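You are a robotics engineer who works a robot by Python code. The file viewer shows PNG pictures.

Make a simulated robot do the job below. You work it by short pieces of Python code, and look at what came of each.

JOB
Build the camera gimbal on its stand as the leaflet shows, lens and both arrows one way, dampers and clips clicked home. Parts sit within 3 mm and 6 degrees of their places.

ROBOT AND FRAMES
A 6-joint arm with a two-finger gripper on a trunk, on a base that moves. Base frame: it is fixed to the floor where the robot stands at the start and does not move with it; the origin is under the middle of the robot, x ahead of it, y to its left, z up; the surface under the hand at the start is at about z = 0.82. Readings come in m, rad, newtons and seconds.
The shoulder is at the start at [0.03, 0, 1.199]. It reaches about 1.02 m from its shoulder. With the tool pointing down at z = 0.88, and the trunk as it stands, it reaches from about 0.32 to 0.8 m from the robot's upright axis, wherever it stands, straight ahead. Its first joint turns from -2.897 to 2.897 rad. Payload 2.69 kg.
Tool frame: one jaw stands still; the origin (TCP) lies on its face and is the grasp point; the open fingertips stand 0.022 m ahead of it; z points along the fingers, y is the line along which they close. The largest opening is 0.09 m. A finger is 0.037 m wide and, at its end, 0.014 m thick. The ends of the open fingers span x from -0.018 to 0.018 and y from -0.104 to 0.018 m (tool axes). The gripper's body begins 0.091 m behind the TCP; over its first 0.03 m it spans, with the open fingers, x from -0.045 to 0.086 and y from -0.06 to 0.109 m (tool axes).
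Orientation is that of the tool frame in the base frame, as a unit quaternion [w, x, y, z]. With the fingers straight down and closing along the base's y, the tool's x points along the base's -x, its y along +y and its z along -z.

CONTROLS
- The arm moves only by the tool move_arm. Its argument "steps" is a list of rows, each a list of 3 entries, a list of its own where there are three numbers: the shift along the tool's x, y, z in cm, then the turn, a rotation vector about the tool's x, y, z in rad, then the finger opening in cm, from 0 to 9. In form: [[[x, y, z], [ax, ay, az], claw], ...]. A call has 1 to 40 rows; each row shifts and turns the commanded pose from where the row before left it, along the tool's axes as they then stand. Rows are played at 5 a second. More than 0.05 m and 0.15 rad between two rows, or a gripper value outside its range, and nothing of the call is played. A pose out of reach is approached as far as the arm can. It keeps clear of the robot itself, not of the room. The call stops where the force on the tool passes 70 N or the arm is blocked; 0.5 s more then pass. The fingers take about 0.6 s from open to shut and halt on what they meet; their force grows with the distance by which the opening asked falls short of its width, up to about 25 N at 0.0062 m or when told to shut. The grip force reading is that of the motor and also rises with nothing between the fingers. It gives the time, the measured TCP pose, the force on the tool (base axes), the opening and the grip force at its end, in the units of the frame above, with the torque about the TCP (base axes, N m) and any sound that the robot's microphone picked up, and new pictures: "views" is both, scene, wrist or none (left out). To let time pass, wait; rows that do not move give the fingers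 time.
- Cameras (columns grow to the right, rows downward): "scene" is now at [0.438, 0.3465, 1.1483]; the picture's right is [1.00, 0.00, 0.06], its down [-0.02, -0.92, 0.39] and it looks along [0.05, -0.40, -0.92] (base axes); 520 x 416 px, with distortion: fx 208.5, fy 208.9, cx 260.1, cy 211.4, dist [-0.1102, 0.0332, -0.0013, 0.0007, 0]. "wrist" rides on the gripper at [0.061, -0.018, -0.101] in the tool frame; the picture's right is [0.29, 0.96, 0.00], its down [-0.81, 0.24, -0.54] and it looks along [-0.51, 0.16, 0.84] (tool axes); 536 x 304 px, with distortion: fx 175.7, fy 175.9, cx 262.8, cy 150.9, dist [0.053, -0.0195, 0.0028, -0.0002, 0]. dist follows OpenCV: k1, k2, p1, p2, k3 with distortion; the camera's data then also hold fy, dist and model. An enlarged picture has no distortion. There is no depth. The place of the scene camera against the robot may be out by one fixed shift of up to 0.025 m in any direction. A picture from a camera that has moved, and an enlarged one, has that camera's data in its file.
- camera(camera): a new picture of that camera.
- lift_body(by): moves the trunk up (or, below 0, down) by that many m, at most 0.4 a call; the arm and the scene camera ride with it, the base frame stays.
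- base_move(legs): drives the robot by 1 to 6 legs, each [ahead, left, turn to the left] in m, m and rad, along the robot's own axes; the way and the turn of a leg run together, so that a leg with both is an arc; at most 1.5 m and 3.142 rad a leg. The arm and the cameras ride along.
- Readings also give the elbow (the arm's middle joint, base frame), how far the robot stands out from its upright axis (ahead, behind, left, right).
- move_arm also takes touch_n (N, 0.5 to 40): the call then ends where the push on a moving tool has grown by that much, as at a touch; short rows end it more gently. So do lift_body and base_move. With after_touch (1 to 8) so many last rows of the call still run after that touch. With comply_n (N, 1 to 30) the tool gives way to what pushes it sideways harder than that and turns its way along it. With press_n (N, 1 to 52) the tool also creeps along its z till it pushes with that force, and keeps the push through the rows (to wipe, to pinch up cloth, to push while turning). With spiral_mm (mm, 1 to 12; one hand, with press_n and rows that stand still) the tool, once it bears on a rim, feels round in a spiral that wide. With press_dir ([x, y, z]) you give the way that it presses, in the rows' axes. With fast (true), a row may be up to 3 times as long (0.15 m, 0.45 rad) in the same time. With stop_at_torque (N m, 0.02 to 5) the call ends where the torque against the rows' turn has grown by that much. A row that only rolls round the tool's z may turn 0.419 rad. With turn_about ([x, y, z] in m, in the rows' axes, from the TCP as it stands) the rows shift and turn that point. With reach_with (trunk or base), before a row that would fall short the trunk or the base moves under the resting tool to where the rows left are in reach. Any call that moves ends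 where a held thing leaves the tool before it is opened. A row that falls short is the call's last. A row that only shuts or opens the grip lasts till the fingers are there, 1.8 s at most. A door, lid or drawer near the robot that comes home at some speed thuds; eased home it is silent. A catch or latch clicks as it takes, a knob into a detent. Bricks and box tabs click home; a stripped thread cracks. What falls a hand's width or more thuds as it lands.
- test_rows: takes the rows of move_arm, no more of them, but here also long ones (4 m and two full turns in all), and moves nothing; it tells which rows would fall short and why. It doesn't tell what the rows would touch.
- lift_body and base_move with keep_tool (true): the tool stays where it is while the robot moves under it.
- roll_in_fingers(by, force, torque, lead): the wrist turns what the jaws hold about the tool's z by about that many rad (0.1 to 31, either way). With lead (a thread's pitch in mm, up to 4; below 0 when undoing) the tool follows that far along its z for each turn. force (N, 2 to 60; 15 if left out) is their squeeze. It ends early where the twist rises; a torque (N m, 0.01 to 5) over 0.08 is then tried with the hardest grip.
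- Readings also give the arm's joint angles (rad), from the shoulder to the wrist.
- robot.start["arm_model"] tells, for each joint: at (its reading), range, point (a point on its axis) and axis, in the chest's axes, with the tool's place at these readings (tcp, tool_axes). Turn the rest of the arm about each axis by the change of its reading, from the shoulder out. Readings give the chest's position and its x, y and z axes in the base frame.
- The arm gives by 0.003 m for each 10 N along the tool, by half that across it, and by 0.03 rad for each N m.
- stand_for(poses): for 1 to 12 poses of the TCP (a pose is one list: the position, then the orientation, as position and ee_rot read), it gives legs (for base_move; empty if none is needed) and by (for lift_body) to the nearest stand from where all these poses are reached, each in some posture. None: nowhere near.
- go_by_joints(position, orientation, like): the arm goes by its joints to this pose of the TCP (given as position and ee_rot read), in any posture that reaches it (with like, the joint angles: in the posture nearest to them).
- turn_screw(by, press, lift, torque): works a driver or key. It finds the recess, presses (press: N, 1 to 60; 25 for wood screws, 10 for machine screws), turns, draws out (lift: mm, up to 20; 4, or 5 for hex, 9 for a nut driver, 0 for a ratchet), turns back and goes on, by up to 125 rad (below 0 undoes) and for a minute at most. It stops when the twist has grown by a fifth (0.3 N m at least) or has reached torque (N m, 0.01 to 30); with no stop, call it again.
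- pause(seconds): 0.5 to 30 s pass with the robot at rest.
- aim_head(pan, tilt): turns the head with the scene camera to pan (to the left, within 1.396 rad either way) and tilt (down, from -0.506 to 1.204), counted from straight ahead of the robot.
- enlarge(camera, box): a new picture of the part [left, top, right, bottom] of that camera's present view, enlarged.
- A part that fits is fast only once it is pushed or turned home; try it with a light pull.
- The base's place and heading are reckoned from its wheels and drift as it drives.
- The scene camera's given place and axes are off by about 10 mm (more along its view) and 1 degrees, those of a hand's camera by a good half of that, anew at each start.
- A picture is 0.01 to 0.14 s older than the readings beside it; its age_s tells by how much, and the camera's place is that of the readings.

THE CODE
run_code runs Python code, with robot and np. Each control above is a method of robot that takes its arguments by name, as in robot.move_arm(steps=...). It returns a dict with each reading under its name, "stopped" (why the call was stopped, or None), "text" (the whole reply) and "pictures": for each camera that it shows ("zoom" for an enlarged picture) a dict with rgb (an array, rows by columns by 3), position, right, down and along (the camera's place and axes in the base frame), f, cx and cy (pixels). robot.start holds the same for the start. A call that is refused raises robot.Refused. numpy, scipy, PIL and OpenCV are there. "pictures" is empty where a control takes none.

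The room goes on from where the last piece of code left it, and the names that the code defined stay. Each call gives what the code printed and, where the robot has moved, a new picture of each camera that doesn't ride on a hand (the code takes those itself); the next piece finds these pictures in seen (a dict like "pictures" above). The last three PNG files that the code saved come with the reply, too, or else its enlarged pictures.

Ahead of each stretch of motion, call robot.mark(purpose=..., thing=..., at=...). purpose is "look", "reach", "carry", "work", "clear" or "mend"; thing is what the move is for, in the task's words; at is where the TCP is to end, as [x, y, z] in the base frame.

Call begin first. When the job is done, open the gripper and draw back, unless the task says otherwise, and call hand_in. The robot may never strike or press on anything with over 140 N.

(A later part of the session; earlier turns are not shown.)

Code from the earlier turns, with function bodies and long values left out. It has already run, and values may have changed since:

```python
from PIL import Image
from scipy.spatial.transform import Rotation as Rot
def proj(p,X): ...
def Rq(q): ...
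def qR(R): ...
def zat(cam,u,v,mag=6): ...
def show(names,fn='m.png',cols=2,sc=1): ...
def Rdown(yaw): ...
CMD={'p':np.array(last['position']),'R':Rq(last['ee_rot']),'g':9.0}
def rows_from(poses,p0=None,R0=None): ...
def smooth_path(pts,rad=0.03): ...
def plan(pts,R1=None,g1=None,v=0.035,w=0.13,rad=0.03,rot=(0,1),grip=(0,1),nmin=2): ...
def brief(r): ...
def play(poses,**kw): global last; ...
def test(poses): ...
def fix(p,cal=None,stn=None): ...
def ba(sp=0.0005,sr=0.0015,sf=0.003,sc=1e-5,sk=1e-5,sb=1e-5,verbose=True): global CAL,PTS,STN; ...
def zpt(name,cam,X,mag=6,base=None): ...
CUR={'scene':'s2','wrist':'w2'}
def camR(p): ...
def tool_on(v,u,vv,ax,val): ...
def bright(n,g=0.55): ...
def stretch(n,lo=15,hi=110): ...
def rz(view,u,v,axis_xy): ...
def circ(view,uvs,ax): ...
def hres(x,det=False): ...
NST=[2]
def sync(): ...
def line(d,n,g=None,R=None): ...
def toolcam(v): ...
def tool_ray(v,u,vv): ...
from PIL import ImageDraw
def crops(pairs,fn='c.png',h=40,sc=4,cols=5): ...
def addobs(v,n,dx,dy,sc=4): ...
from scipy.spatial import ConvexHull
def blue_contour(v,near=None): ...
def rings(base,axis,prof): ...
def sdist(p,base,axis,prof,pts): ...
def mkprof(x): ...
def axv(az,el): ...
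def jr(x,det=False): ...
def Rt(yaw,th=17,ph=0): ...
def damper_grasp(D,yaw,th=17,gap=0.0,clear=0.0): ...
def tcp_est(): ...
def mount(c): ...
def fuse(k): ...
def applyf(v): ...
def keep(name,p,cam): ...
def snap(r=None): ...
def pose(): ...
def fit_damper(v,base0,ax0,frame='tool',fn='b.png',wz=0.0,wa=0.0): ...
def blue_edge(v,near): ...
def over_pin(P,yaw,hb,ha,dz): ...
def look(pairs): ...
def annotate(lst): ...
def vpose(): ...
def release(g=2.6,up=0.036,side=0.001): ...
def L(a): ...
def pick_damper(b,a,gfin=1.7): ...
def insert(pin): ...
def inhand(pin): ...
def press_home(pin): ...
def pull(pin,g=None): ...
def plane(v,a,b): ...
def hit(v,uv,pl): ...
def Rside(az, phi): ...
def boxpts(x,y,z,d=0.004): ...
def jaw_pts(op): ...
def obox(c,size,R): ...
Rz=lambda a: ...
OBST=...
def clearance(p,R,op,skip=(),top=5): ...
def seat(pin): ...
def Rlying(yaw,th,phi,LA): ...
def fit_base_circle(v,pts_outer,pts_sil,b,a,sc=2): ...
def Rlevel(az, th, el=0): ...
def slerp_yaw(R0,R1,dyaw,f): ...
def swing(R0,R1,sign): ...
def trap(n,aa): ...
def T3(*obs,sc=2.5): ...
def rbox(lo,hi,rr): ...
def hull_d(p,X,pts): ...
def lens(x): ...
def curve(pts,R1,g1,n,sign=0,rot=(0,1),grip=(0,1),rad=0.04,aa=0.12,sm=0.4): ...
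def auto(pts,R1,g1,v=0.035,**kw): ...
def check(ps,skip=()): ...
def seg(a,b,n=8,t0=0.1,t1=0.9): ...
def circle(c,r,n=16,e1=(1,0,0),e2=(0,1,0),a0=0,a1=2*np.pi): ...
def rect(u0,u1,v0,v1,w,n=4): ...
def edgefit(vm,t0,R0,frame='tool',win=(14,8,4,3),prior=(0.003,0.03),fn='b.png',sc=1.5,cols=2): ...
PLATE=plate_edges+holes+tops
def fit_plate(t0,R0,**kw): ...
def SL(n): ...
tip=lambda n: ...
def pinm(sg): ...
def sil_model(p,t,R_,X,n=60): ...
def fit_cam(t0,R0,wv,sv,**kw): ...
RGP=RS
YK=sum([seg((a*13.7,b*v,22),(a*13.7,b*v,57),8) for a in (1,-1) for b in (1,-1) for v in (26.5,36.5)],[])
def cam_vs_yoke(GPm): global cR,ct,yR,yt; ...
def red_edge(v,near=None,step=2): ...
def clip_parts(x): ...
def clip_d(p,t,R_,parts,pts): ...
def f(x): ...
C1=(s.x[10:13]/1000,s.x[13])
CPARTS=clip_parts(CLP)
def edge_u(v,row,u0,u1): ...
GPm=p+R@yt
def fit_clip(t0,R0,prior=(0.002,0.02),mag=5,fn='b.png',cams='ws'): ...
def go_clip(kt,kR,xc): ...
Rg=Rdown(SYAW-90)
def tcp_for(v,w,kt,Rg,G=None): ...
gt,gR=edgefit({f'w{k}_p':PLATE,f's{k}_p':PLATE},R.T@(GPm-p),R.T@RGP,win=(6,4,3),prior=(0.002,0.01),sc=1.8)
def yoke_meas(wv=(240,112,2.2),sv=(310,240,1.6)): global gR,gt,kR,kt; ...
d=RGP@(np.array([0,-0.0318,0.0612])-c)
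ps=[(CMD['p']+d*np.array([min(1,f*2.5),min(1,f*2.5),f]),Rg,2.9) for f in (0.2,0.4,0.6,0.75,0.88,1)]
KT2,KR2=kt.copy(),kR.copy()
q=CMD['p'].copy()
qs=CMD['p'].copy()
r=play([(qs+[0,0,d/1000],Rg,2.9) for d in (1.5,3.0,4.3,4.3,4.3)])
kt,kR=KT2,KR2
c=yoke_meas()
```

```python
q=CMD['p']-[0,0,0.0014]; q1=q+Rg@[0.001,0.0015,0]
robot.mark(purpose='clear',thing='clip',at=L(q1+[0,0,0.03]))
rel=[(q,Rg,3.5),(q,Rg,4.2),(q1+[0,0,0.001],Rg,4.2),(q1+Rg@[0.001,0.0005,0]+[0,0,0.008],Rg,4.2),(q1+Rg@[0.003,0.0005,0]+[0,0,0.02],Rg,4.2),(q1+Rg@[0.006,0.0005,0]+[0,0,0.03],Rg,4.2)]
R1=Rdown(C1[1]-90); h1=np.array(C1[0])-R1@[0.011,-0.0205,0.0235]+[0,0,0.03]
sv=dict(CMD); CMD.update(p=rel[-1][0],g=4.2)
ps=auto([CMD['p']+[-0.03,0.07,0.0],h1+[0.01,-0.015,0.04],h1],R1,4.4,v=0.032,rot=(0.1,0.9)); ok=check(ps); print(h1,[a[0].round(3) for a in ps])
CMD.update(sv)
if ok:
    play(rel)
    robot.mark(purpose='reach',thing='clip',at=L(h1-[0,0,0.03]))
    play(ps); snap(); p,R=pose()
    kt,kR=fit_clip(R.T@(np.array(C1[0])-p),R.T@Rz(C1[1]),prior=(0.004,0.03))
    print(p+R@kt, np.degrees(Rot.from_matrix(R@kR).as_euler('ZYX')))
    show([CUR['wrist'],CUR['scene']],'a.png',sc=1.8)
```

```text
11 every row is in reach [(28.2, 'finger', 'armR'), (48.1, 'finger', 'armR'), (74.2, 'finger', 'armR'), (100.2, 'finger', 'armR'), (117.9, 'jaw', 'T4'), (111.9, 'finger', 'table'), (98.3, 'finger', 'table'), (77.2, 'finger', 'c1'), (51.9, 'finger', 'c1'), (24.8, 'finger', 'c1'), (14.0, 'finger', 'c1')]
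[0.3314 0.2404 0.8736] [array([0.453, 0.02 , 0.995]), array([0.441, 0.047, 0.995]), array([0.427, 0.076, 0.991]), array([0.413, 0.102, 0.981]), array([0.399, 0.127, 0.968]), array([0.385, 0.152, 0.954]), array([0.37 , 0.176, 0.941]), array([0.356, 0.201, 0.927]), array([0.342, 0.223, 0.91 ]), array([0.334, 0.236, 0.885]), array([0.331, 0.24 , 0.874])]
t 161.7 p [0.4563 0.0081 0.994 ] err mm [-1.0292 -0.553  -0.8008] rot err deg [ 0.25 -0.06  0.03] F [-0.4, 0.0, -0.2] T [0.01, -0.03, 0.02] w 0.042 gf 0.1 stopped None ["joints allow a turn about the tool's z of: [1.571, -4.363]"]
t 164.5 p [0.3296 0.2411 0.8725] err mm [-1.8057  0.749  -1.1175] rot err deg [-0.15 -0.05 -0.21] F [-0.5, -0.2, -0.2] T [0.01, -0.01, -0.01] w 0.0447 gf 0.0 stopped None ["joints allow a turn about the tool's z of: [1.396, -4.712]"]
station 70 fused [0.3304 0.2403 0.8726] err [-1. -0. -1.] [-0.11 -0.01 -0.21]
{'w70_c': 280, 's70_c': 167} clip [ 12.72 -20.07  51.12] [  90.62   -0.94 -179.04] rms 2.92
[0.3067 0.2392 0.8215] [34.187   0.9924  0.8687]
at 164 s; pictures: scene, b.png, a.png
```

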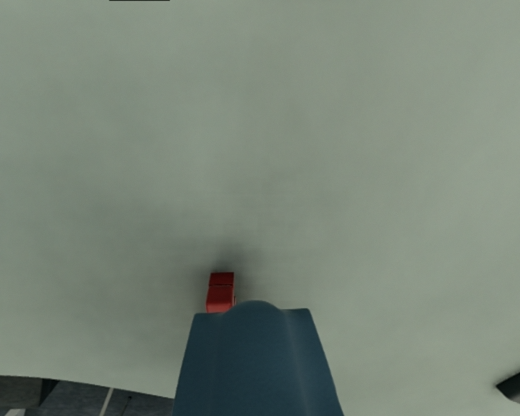

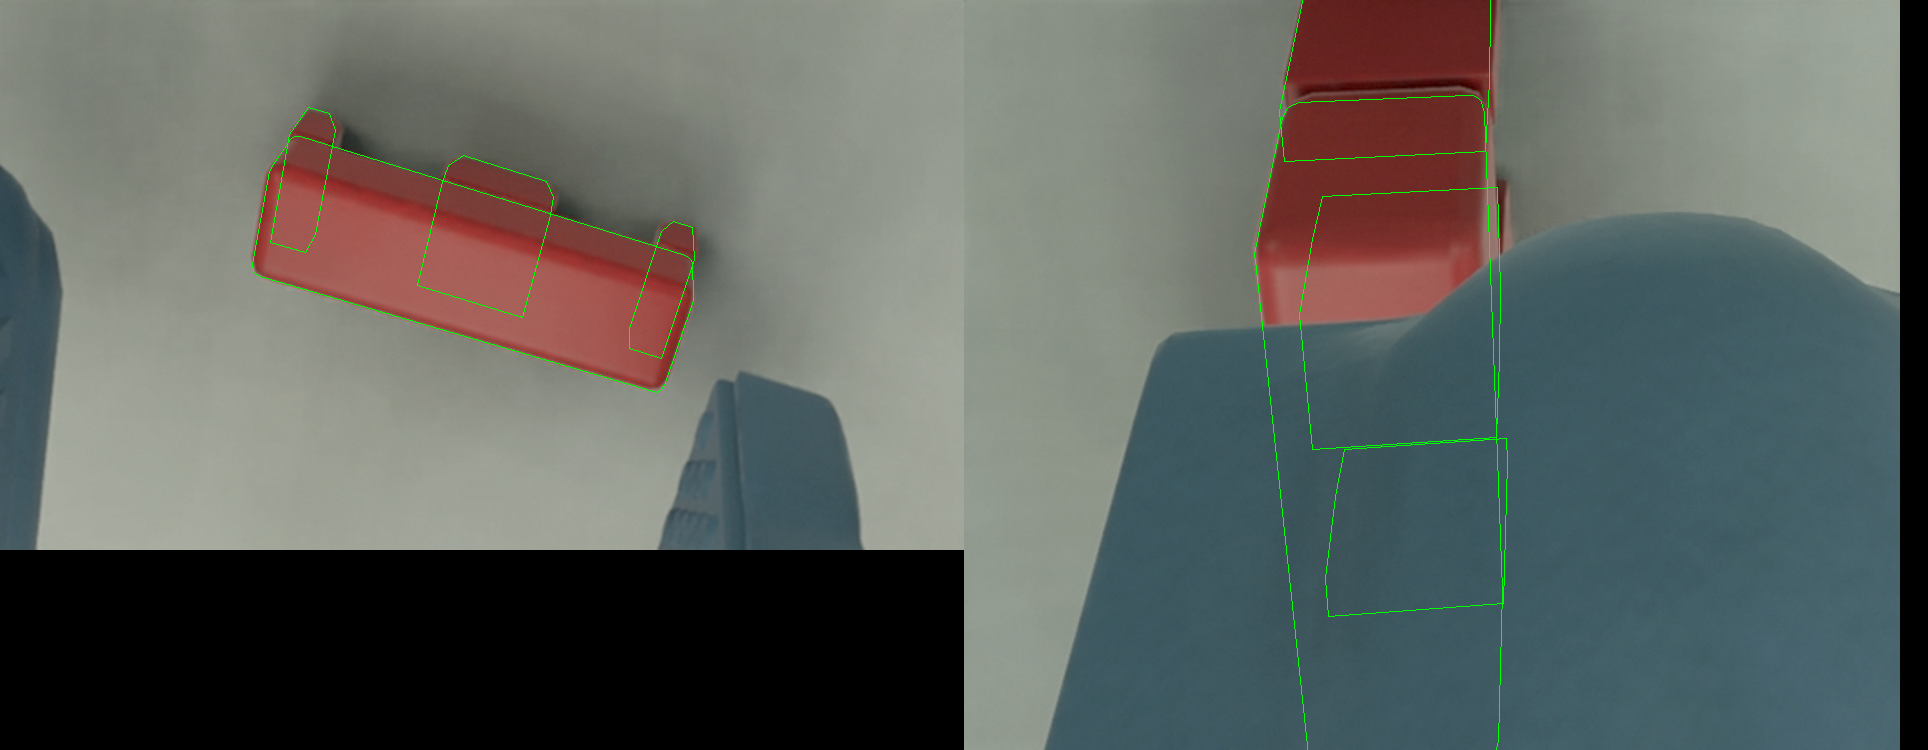

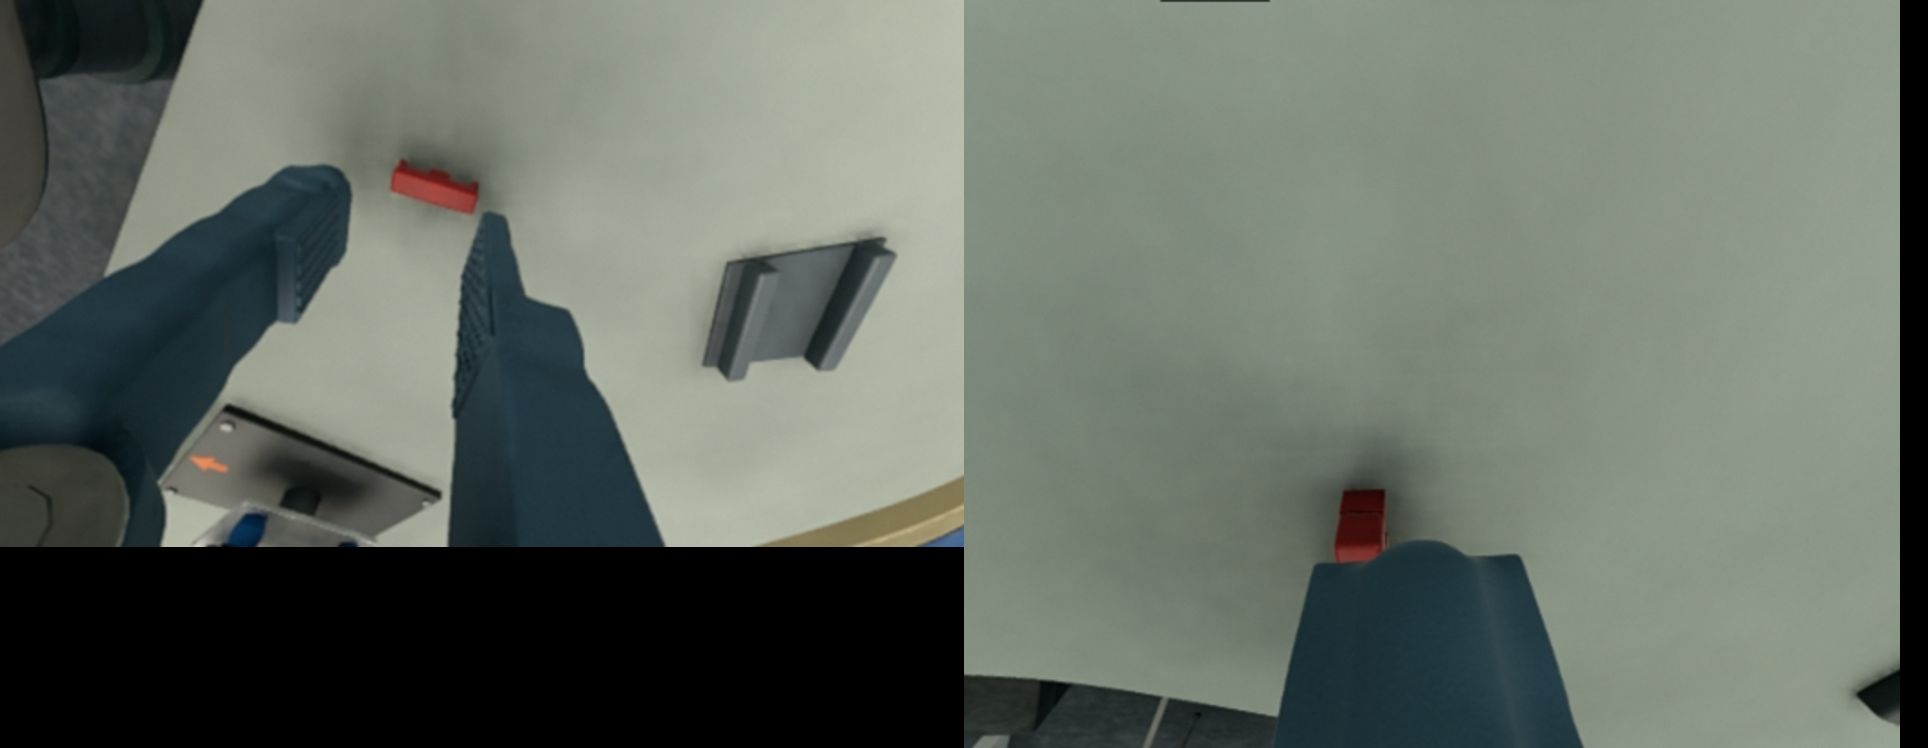

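```python
p,R=pose(); K=p+R@kt; R1=Rdown(34.4-90)
q=K-R1@[0.0105,-0.0194,0.0234]+(CMD['p']-p)
ps=plan([q+R1[:,1]*0.001+[0,0,0.016],q],R1,4.2,v=0.010,rad=0.008); print(len(ps),robot.test_rows(steps=rows_from(ps))['text'])
play(ps); snap(); p,R=pose()
kt,kR=fit_clip(R.T@(K-p),R.T@Rz(34.4),prior=(0.002,0.01),cams='w')
```

```text
6 every row is in reach
t 165.9 p [0.3285 0.2415 0.8443] err mm [-1.113  -0.0373 -1.5947] rot err deg [ 0.05 -0.15 -0.09] F [-1.1, -0.9, 0.1] T [-0.01, 0.0, 0.0] w 0.0422 gf 0.0 stopped None ["joints allow a turn about the tool's z of: [1.396, -4.887]"]
station 71 fused [0.3289 0.2416 0.8447] err [-0.7  0.1 -1.2] [ 0.04 -0.17 -0.1 ]
{'w71_c': 301} clip [ 10.   -19.79  23.3 ] [  89.45   -0.11 -179.35] rms 0.68
at 166 s; pictures: scene, b.png
```

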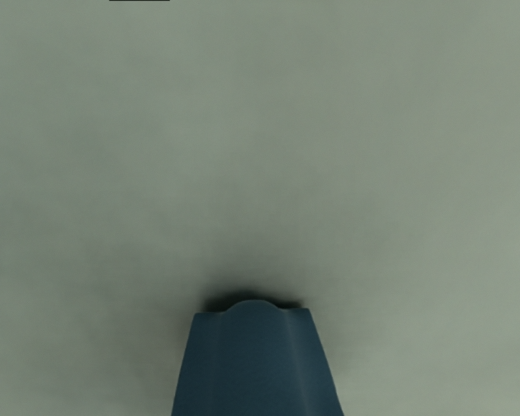

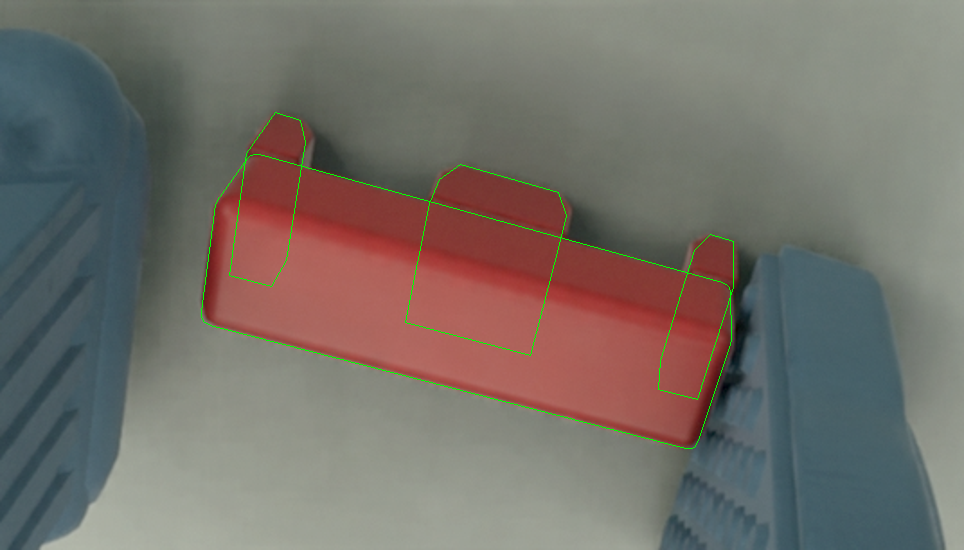

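```python
q=CMD['p']+CMD['R']@np.array([-0.0008,-0.0014,0.0])
r=play([(q,CMD['R'],3.8),(q,CMD['R'],3.8),(q,CMD['R'],2.9),(q,CMD['R'],2.9)])
snap(); kt,kR=fit_clip(np.array([0.0106,-0.0185,0.0233]),kR,prior=(0.002,0.02),cams='w')
OBST.pop('c1',None)
qh=tcp_for(0.0317,0.0592+0.014,kt,Rg)+[0.0005,0,0.0012]; p0=CMD['p']
ps=auto([p0+[0,0,0.05],np.r_[(p0[:2]*0.55+qh[:2]*0.45),qh[2]+0.03],qh+[0,0,0.03],qh],Rg,2.9,v=0.026,rot=(0.1,0.85),rad=0.03)
check(ps); print([a[0].round(3) for a in ps])
print(clearance(tcp_for(0.0317,0.0515,kt,Rg),Rg,35,top=10)); print(clearance(tcp_for(0.0317,0.0515,kt,Rg),Rg,42,top=10))
```

```text
t 167.4 p [0.328  0.2412 0.8445] err mm [-0.9099  1.1137 -1.3947] rot err deg [-0.15 -0.05 -0.09] F [0.2, 0.6, -0.1] T [0.0, 0.0, 0.0] w 0.0348 gf 24.1 stopped None ['mean force: [0.1, -0.04, 0.01]', "joints allow a turn about the tool's z of: [1.396, -4.887]"]
station 72 fused [0.3284 0.2406 0.8445] err [-0.5  0.5 -1.4] [-0.07 -0.04 -0.11]
{'w72_c': 217} clip [ 11.1  -18.53  22.65] [  89.6    -0.3  -179.66] rms 0.59
21 every row is in reach [(8.2, 'finger', 'table'), (23.1, 'finger', 'table'), (46.3, 'finger', 'table'), (66.3, 'finger', 'table'), (81.3, 'finger', 'table'), (96.2, 'finger', 'table'), (111.1, 'finger', 'table'), (126.0, 'finger', 'table'), (135.1, 'jaw', 'T4'), (121.0, 'finger', 'armR'), (103.6, 'finger', 'armR'), (84.1, 'finger', 'armR'), (64.8, 'finger', 'armR'), (50.3, 'finger', 'armR'), (40.1, 'finger', 'cambody'), (39.1, 'finger', 'cambody'), (39.1, 'finger', 'cambody'), (39.1, 'finger', 'cambody'), (28.9, 'finger', 'cambody'), (14.2, 'finger', 'cambody'), (9.3, 'finger', 'cambody')]
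[array([0.329, 0.24 , 0.851]), array([0.329, 0.24 , 0.866]), array([0.33 , 0.237, 0.889]), array([0.336, 0.224, 0.909]), array([0.344, 0.206, 0.924]), array([0.352, 0.187, 0.939]), array([0.36 , 0.169, 0.954]), array([0.368, 0.151, 0.969]), array([0.376, 0.132, 0.984]), array([0.384, 0.114, 0.998]), array([0.393, 0.094, 1.01 ]), array([0.403, 0.071, 1.014]), array([0.413, 0.049, 1.014]), array([0.423, 0.026, 1.014]), array([0.433, 0.003, 1.014]), array([ 0.443, -0.02 ,  1.014]), array([ 0.453, -0.043,  1.014]), array([ 0.463, -0.066,  1.014]), array([ 0.471, -0.083,  1.004]), array([ 0.471, -0.083,  0.989]), array([ 0.471, -0.083,  0.984])]
[(1.7, 'finger', 'cambody'), (2.9, 'jaw', 'cambody'), (3.5, 'finger', 'armL'), (5.4, 'jaw', 'armL'), (10.4, 'jaw', 'lens'), (37.4, 'finger', 'lens'), (45.4, 'finger', 'T2'), (50.3, 'finger', 'armR'), (51.1, 'jaw', 'T3'), (51.4, 'jaw', 'armR')]
[(1.7, 'finger', 'cambody'), (3.5, 'finger', 'armL'), (8.2, 'jaw', 'cambody'), (10.8, 'jaw', 'lens'), (12.2, 'jaw', 'armL'), (37.4, 'finger', 'lens'), (45.4, 'finger', 'T2'), (50.3, 'finger', 'armR'), (51.1, 'jaw', 'T3'), (51.8, 'finger', 'gplate')]
at 167 s; pictures: scene, b.png
```

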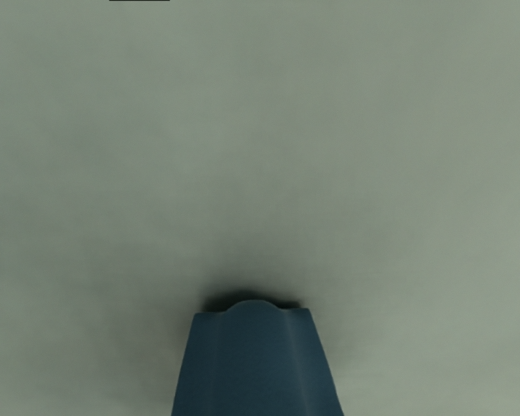

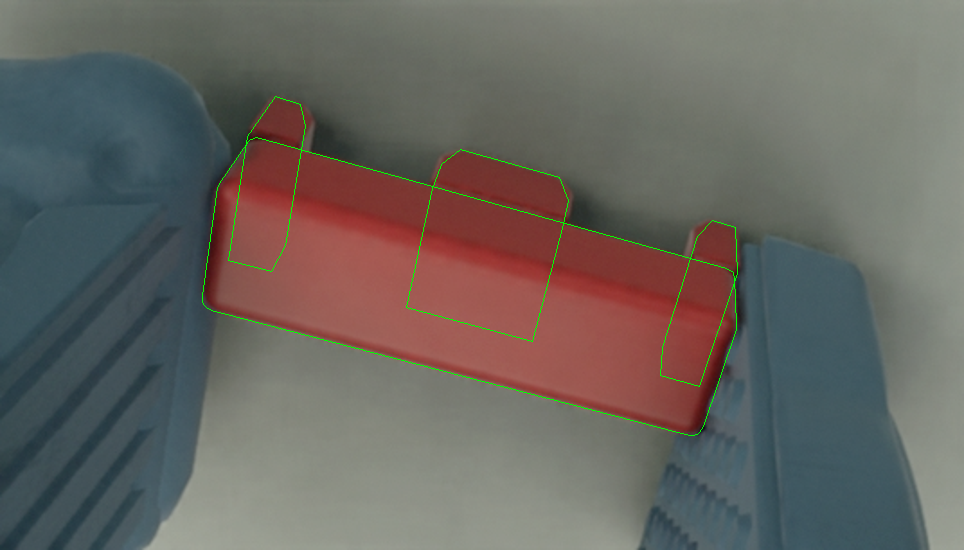

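```python
KT1,KR1=kt.copy(),kR.copy()
print([c_ for c_ in clearance(tcp_for(0.0317,0.0515,kt,Rg),Rg,42,top=60) if c_[2]=='panel'],OBST['panel'])
robot.mark(purpose='carry',thing='clip',at=L(tcp_for(0.0315,0.052,kt,Rg)))
r=play(ps); snap(); c=yoke_meas(wv=(235,75,2.0),sv=(190,240,1.5))
```

```text
[(59.6, 'body', 'panel'), (96.9, 'finger', 'panel'), (127.5, 'wrist', 'panel'), (143.3, 'jaw', 'panel'), (174.6, 'wcam', 'panel')] (array([ 0.6327, -0.3672,  0.9549]), array([0.155, 0.23 , 0.002]), array([[ 0.5031, -0.1702, -0.8473],
       [ 0.0869,  0.9854, -0.1464],
       [ 0.8599,  0.    ,  0.5105]]))
t 172.7 p [ 0.4697 -0.0828  0.9841] err mm [-1.0635  0.3466 -0.2201] rot err deg [0.07 0.09 0.03] F [0.1, -0.1, 0.2] T [0.01, 0.01, -0.03] w 0.0348 gf 24.8 stopped None ["joints allow a turn about the tool's z of: [1.745, -4.189]"]
station 73 fused [ 0.4703 -0.0831  0.9841] err [-0.5  0.1 -0.2] [0.   0.11 0.07]
{'w73_c': 278} clip [ 11.23 -18.62  24.65] [  89.4     0.34 -174.6 ] rms 1.62
edges 205 inliers 128 shift mm [ 0.28  0.17 -0.27] turn deg [-0.35  0.85 -0.16]
plate at [ 0.4451 -0.0436  0.8875] clip in yoke frame [-0.07 30.71 72.44] rot [-179.49    0.13    4.58]
at 173 s; pictures: scene, c.png, b.png
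```

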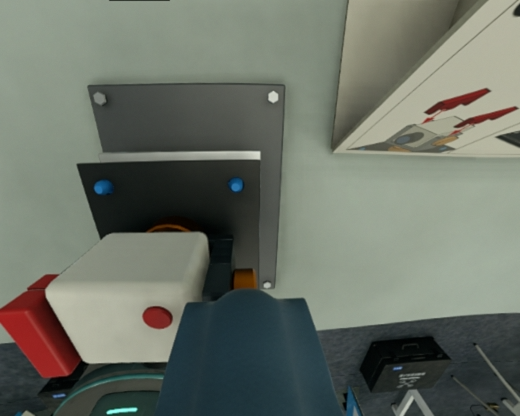

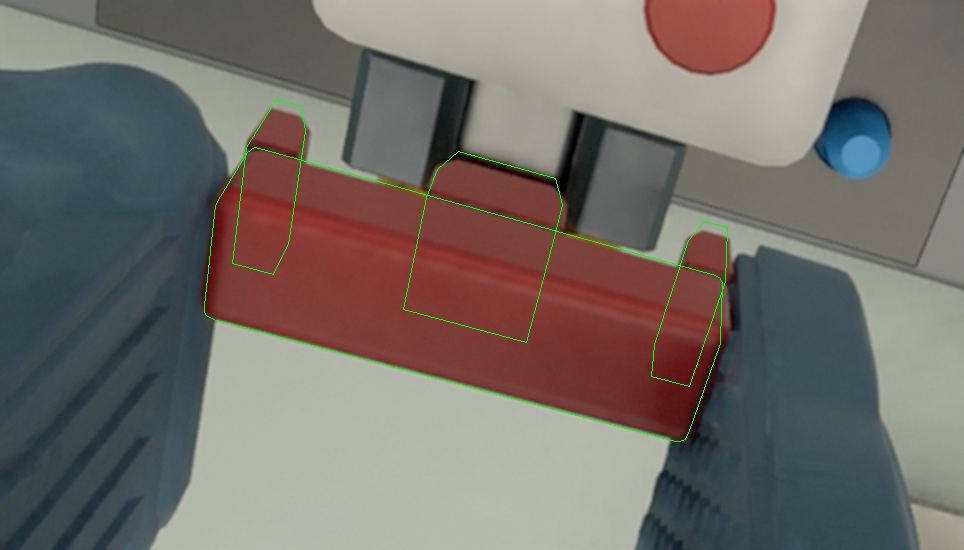

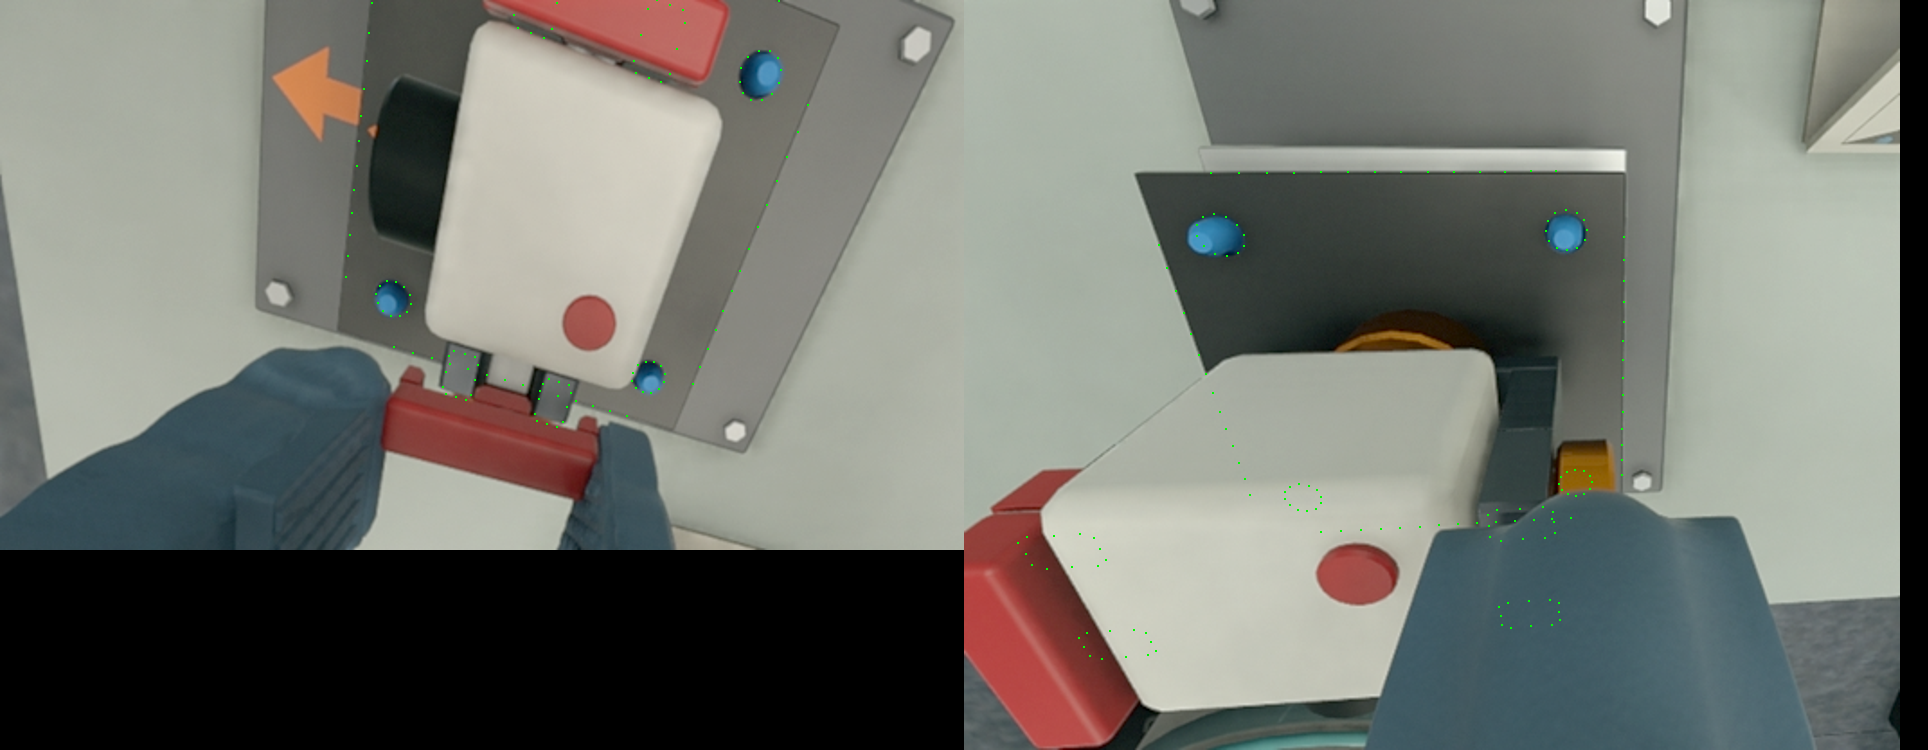

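```python
kt,kR=KT1.copy(),KR1.copy()
def vis(cam):
    out=[]
    for m in PLATE:
        u,v,w=m[0]
        if w>0.02:
            if v>0 and cam=='w': out.append(m)
        elif cam=='s':
            if u<-0.012: out.append(m)
        else:
            if not(abs(u)<0.022 and abs(v)>0.02) and not (v<-0.02 and u>-0.02 and u<0.04): out.append(m)
    return out
def yoke_L(wv=(235,90,2.3),sv=(190,240,1.6)):
    global gt,gR
    p,R=pose(); k=NST[0]
    keep(f'w{k}_p',zat('wrist',*wv),'wrist'); keep(f's{k}_p',zat('scene',*sv),'scene')
    gt,gR=edgefit({f'w{k}_p':vis('w'),f's{k}_p':vis('s')+[m for m in YK if m[0][0]<0 and m[0][1]>0.03]},R.T@(GPm-p),R.T@RGP,win=(6,4,3),prior=(0.002,0.002),sc=1.8)
    c=gR.T@(kt-gt); print('plate at',p+R@gt,'clip in yoke frame',(c*1000).round(2),'rot',np.degrees(Rot.from_matrix(gR.T@kR).as_euler('ZYX')).round(2),'by pose',RGP.T@(p+R@kt-GPm)*1000); return c
c=yoke_L()
```

```text
edges 136 inliers 101 shift mm [ 0.57  0.11 -1.2 ] turn deg [-0.04 -0.38  0.02]
plate at [ 0.445  -0.0434  0.8885] clip in yoke frame [ 0.08 32.69 72.83] rot [-179.5     0.45    0.75] by pose [ 0.0231 31.6287 74.2486]
at 173 s; pictures: b.png
```

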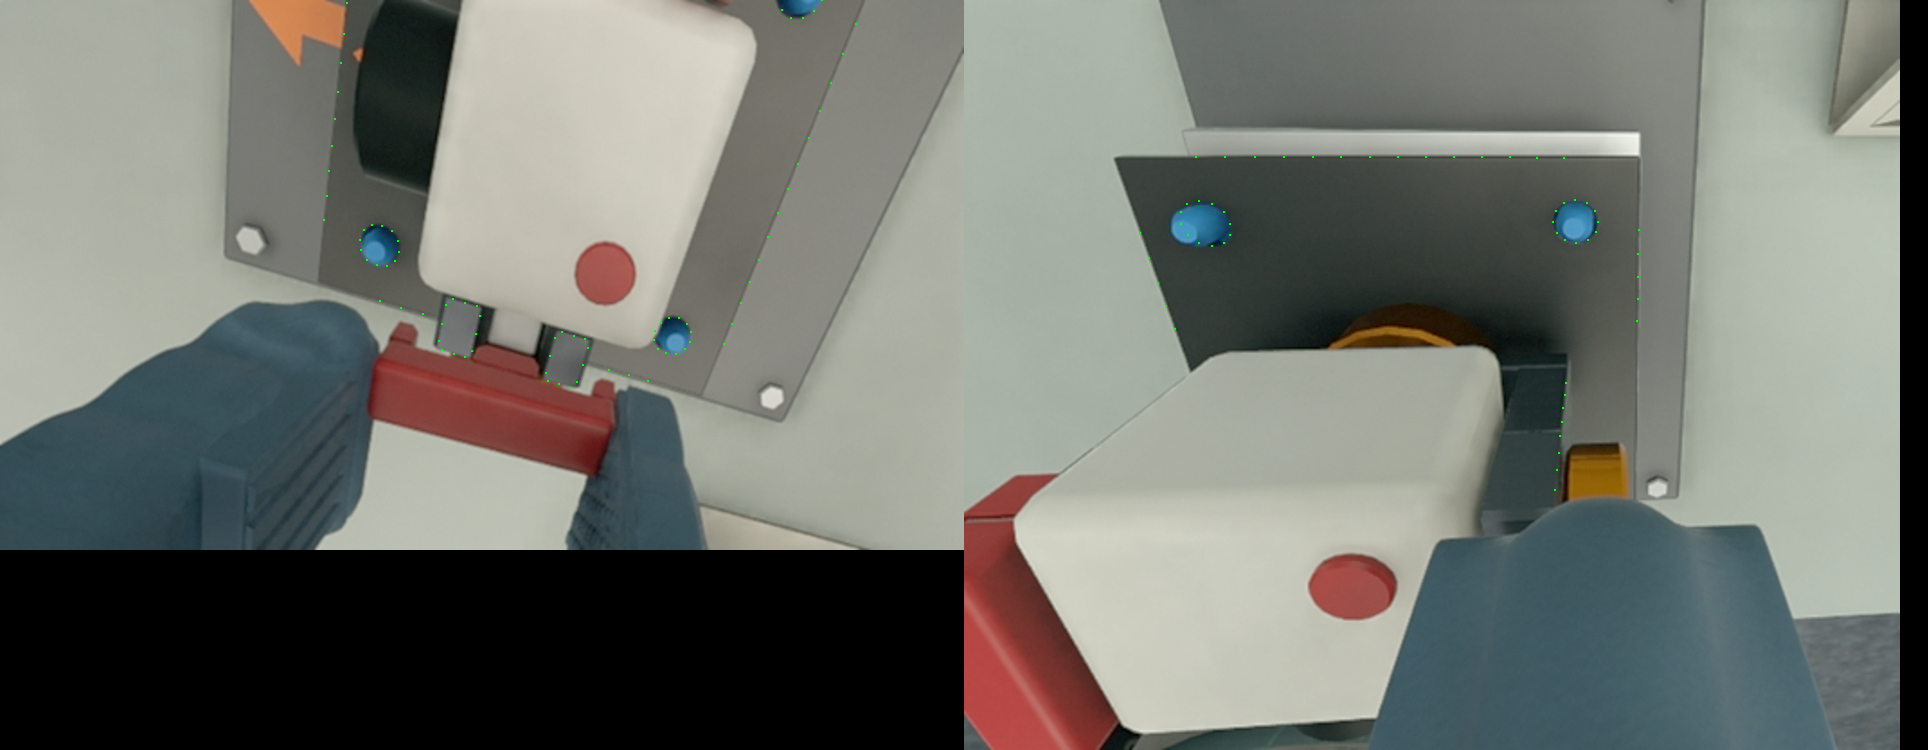

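```python
d=np.array([0,0,-0.0122]); q=CMD['p'].copy()
ps=[(q+d*f,Rg,2.9) for f in (0.2,0.4,0.6,0.75,0.88,1)]
r=play(ps,touch_n=2.5); snap(); c=yoke_L()
k=NST[0]; uv=proj(toolcam(CUR['wrist']),kt+kR@[0,0,0.004]); keep(f'w{k}_c',zat('wrist',*uv,5),'wrist'); v=f'w{k}_c'
def overlay(v,fn='c.png'):
    im=Image.fromarray(bright(v,0.6)); im=im.resize((int(im.width*2.5),int(im.height*2.5)),Image.BICUBIC); dr=ImageDraw.Draw(im)
    for X in CPARTS:
        P=proj(toolcam(v),X@kR.T+kt)*2.5; P=P[ConvexHull(P).vertices]; dr.line([tuple(q) for q in np.vstack([P,P[:1]])],fill=(0,255,0))
    for q in proj(toolcam(v),np.array([m[0] for m in PLATE if m[0][2]>0.02])@gR.T+gt)*2.5: dr.rectangle([q[0]-1,q[1]-1,q[0]+1,q[1]+1],fill=(255,255,0))
    im.save(fn)
overlay(v)
```

```text
t 174.4 p [ 0.4708 -0.0824  0.9701] err mm [ 0.0365  0.7466 -2.0201] rot err deg [0.   0.   0.03] F [0.3, 1.1, -0.6] T [-0.03, 0.0, -0.01] w 0.0348 gf 24.3 stopped None ["joints allow a turn about the tool's z of: [1.745, -4.189]"]
station 74 fused [ 0.4707 -0.0828  0.9708] err [-0.   0.4 -1.3] [0.01 0.04 0.09]
edges 129 inliers 85 shift mm [ 1.12  0.45 -0.22] turn deg [-0.01 -0.34  0.01]
plate at [ 0.4453 -0.0428  0.8875] clip in yoke frame [-0.07 32.9  60.52] rot [-179.49    0.34    0.7 ] by pose [-0.5091 31.4155 60.9403]
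at 174 s; pictures: scene, b.png, c.png
```

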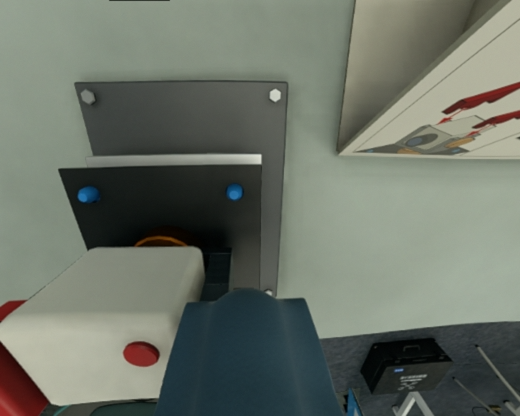

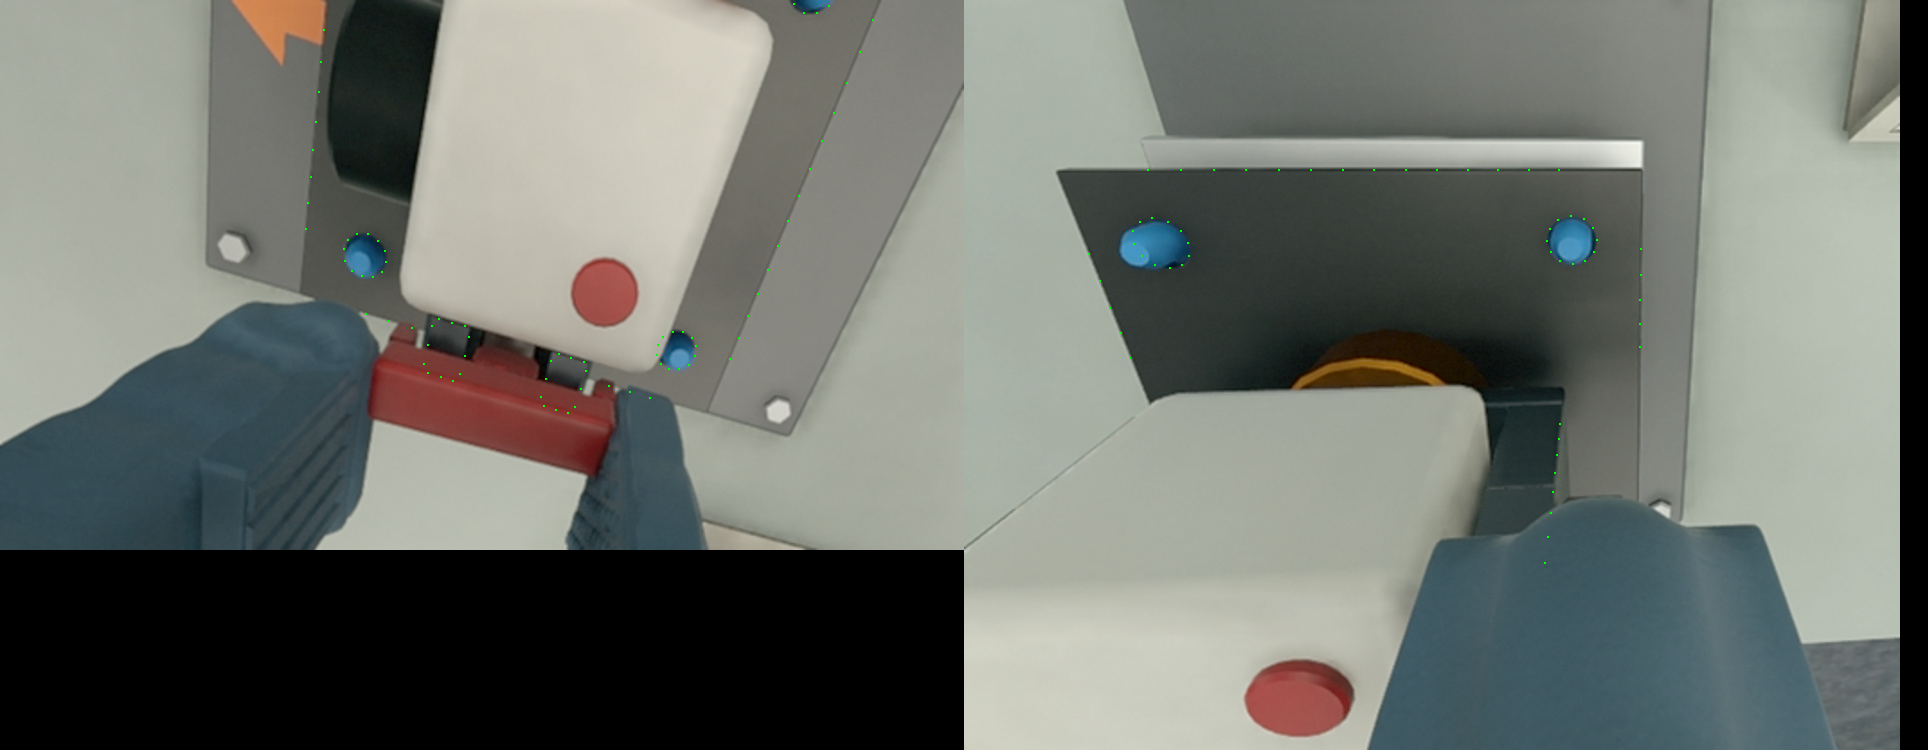

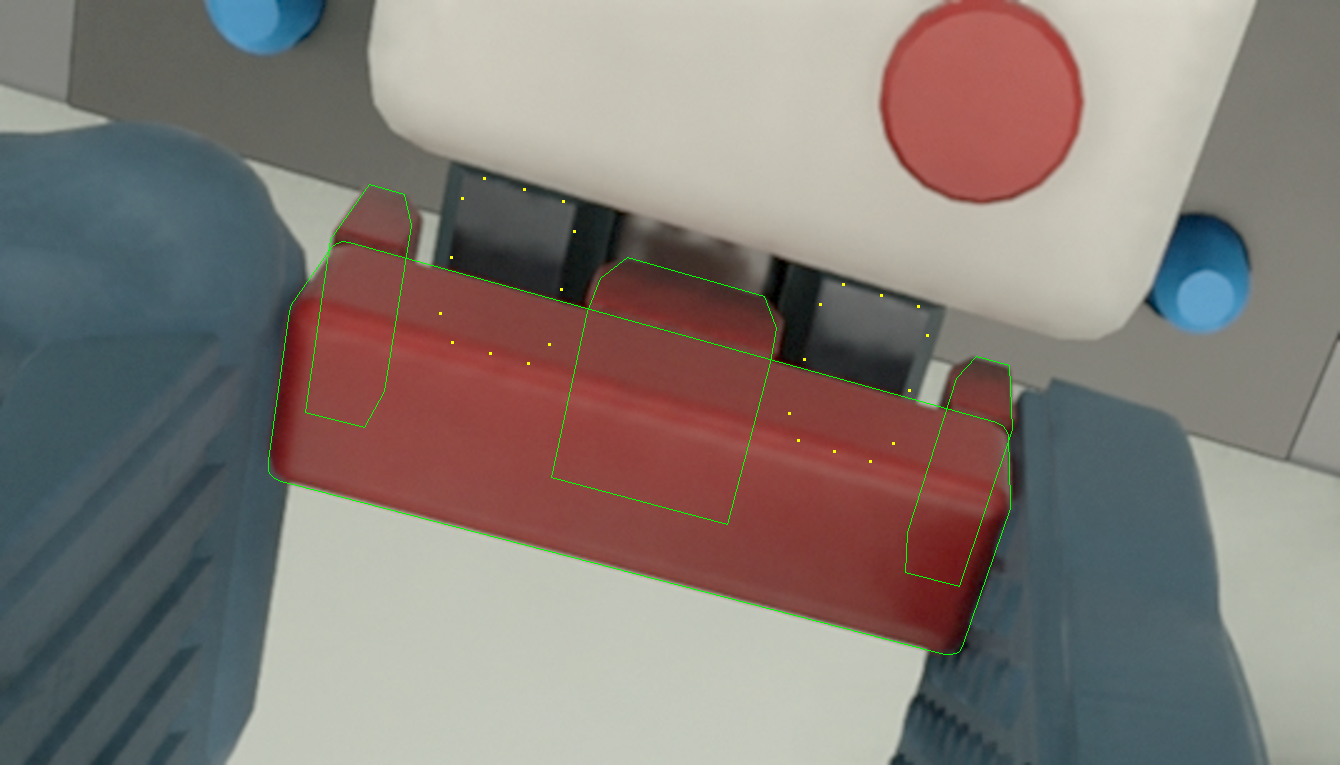

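```python
q=CMD['p']+RGP@[0,-0.0011,0]
robot.mark(purpose='work',thing='clip',at=L(pose()[0]+RGP@[0,-0.0011,-0.0085]))
r=play([(q-[0,0,d/1000],Rg,2.9) for d in (0.3,1.3,2.6,3.9,5.2,6.4,7.5,8.5,9.4,10.3,11.2)],touch_n=10); snap(); c=yoke_L()
k=NST[0]; uv=proj(toolcam(CUR['wrist']),kt+kR@[0,0,0.004]); keep(f'w{k}_c',zat('wrist',*uv,5),'wrist'); overlay(f'w{k}_c')
```

```text
t 176.7 p [ 0.4691 -0.0825  0.9626] err mm [-1.4843 -0.4387  1.6799] rot err deg [0.16 0.01 0.03] F [-0.6, 1.0, 6.2] T [0.04, 0.03, -0.02] w 0.0348 gf 24.0 stopped None ["joints allow a turn about the tool's z of: [1.745, -4.189]", 'heard: snap']
station 75 fused [ 0.4699 -0.0825  0.9626] err [-0.6 -0.5  1.7] [0.09 0.08 0.06]
edges 113 inliers 83 shift mm [ 0.13  0.25 -0.41] turn deg [ 0.07 -0.15 -0.  ]
plate at [ 0.4452 -0.0438  0.8877] clip in yoke frame [ 0.56 31.27 52.21] rot [-179.54    0.29    0.6 ] by pose [ 0.249  31.006  52.7091]
at 177 s; pictures: scene, b.png, c.png
```

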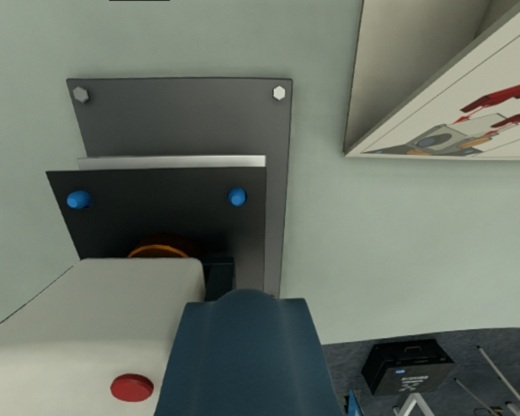

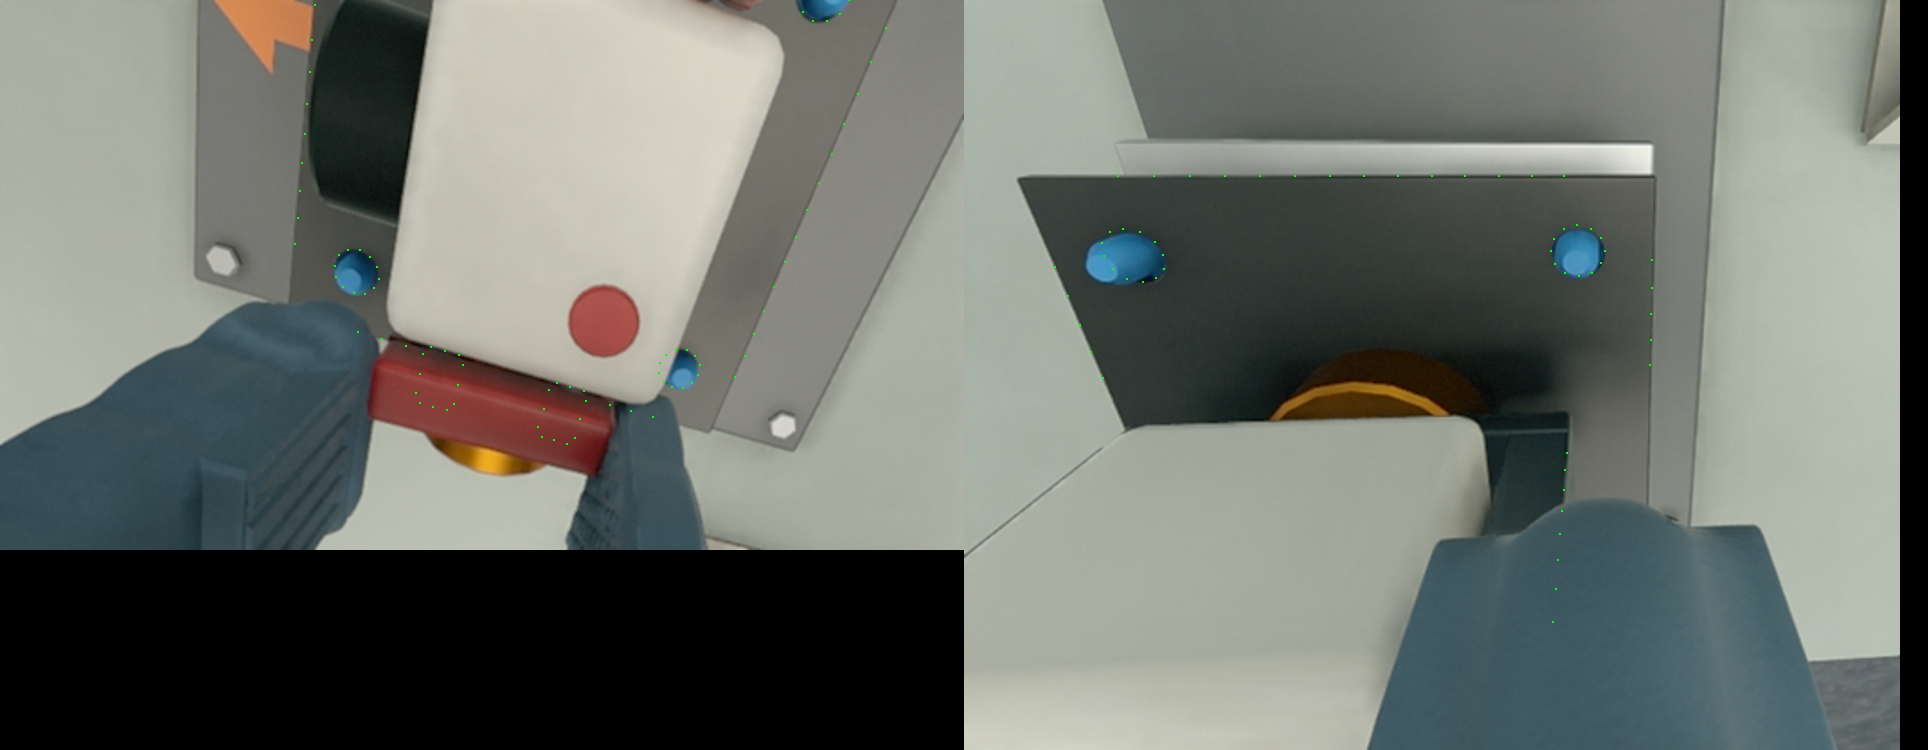

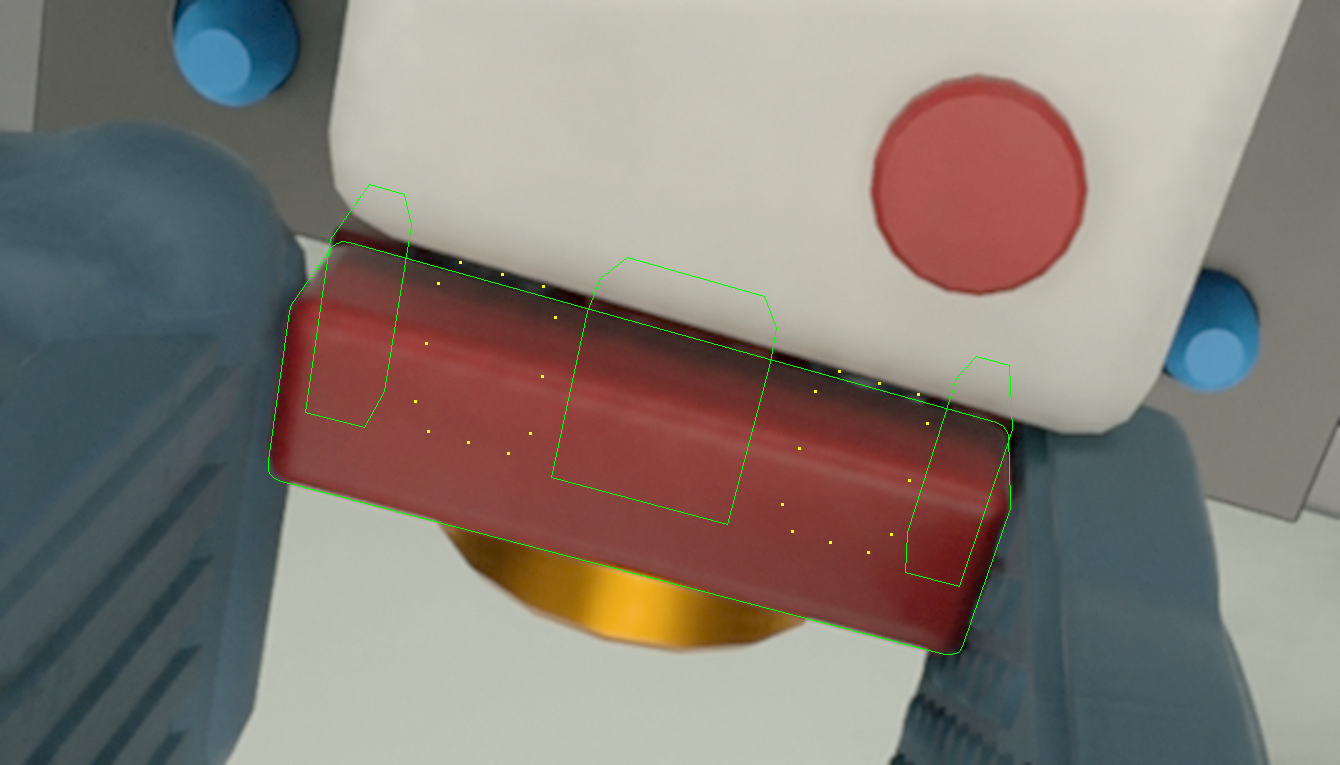

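```python
qs=CMD['p'].copy()
r=play([(qs+[0,0,d/1000],Rg,2.9) for d in (1.5,3.0,4.4,4.4,4.4)]); snap(); c=yoke_L()
k=NST[0]; keep(f'w{k}_c',zat('wrist',*uv,5),'wrist'); overlay(f'w{k}_c')
```

```text
t 177.8 p [ 0.4708 -0.0817  0.9633] err mm [ 0.2157  0.3613 -2.0201] rot err deg [-0.24 -0.1   0.03] F [-0.9, 0.1, -3.8] T [-0.07, -0.1, -0.03] w 0.0348 gf 23.8 stopped None ['mean force: [0.49, 0.1, -1.98]', "joints allow a turn about the tool's z of: [1.745, -4.189]"]
station 76 fused [ 0.4705 -0.0818  0.9636] err [-0.1  0.3 -1.7] [-0.19 -0.06  0.11]
edges 113 inliers 90 shift mm [ 0.31  0.55 -1.37] turn deg [ 0.94 -0.63  0.01]
plate at [ 0.4455 -0.0435  0.8886] clip in yoke frame [ 0.99 31.39 51.94] rot [-179.48   -0.67    0.77] by pose [-0.4165 30.5004 53.6596]
at 178 s; pictures: scene, b.png, c.png
```

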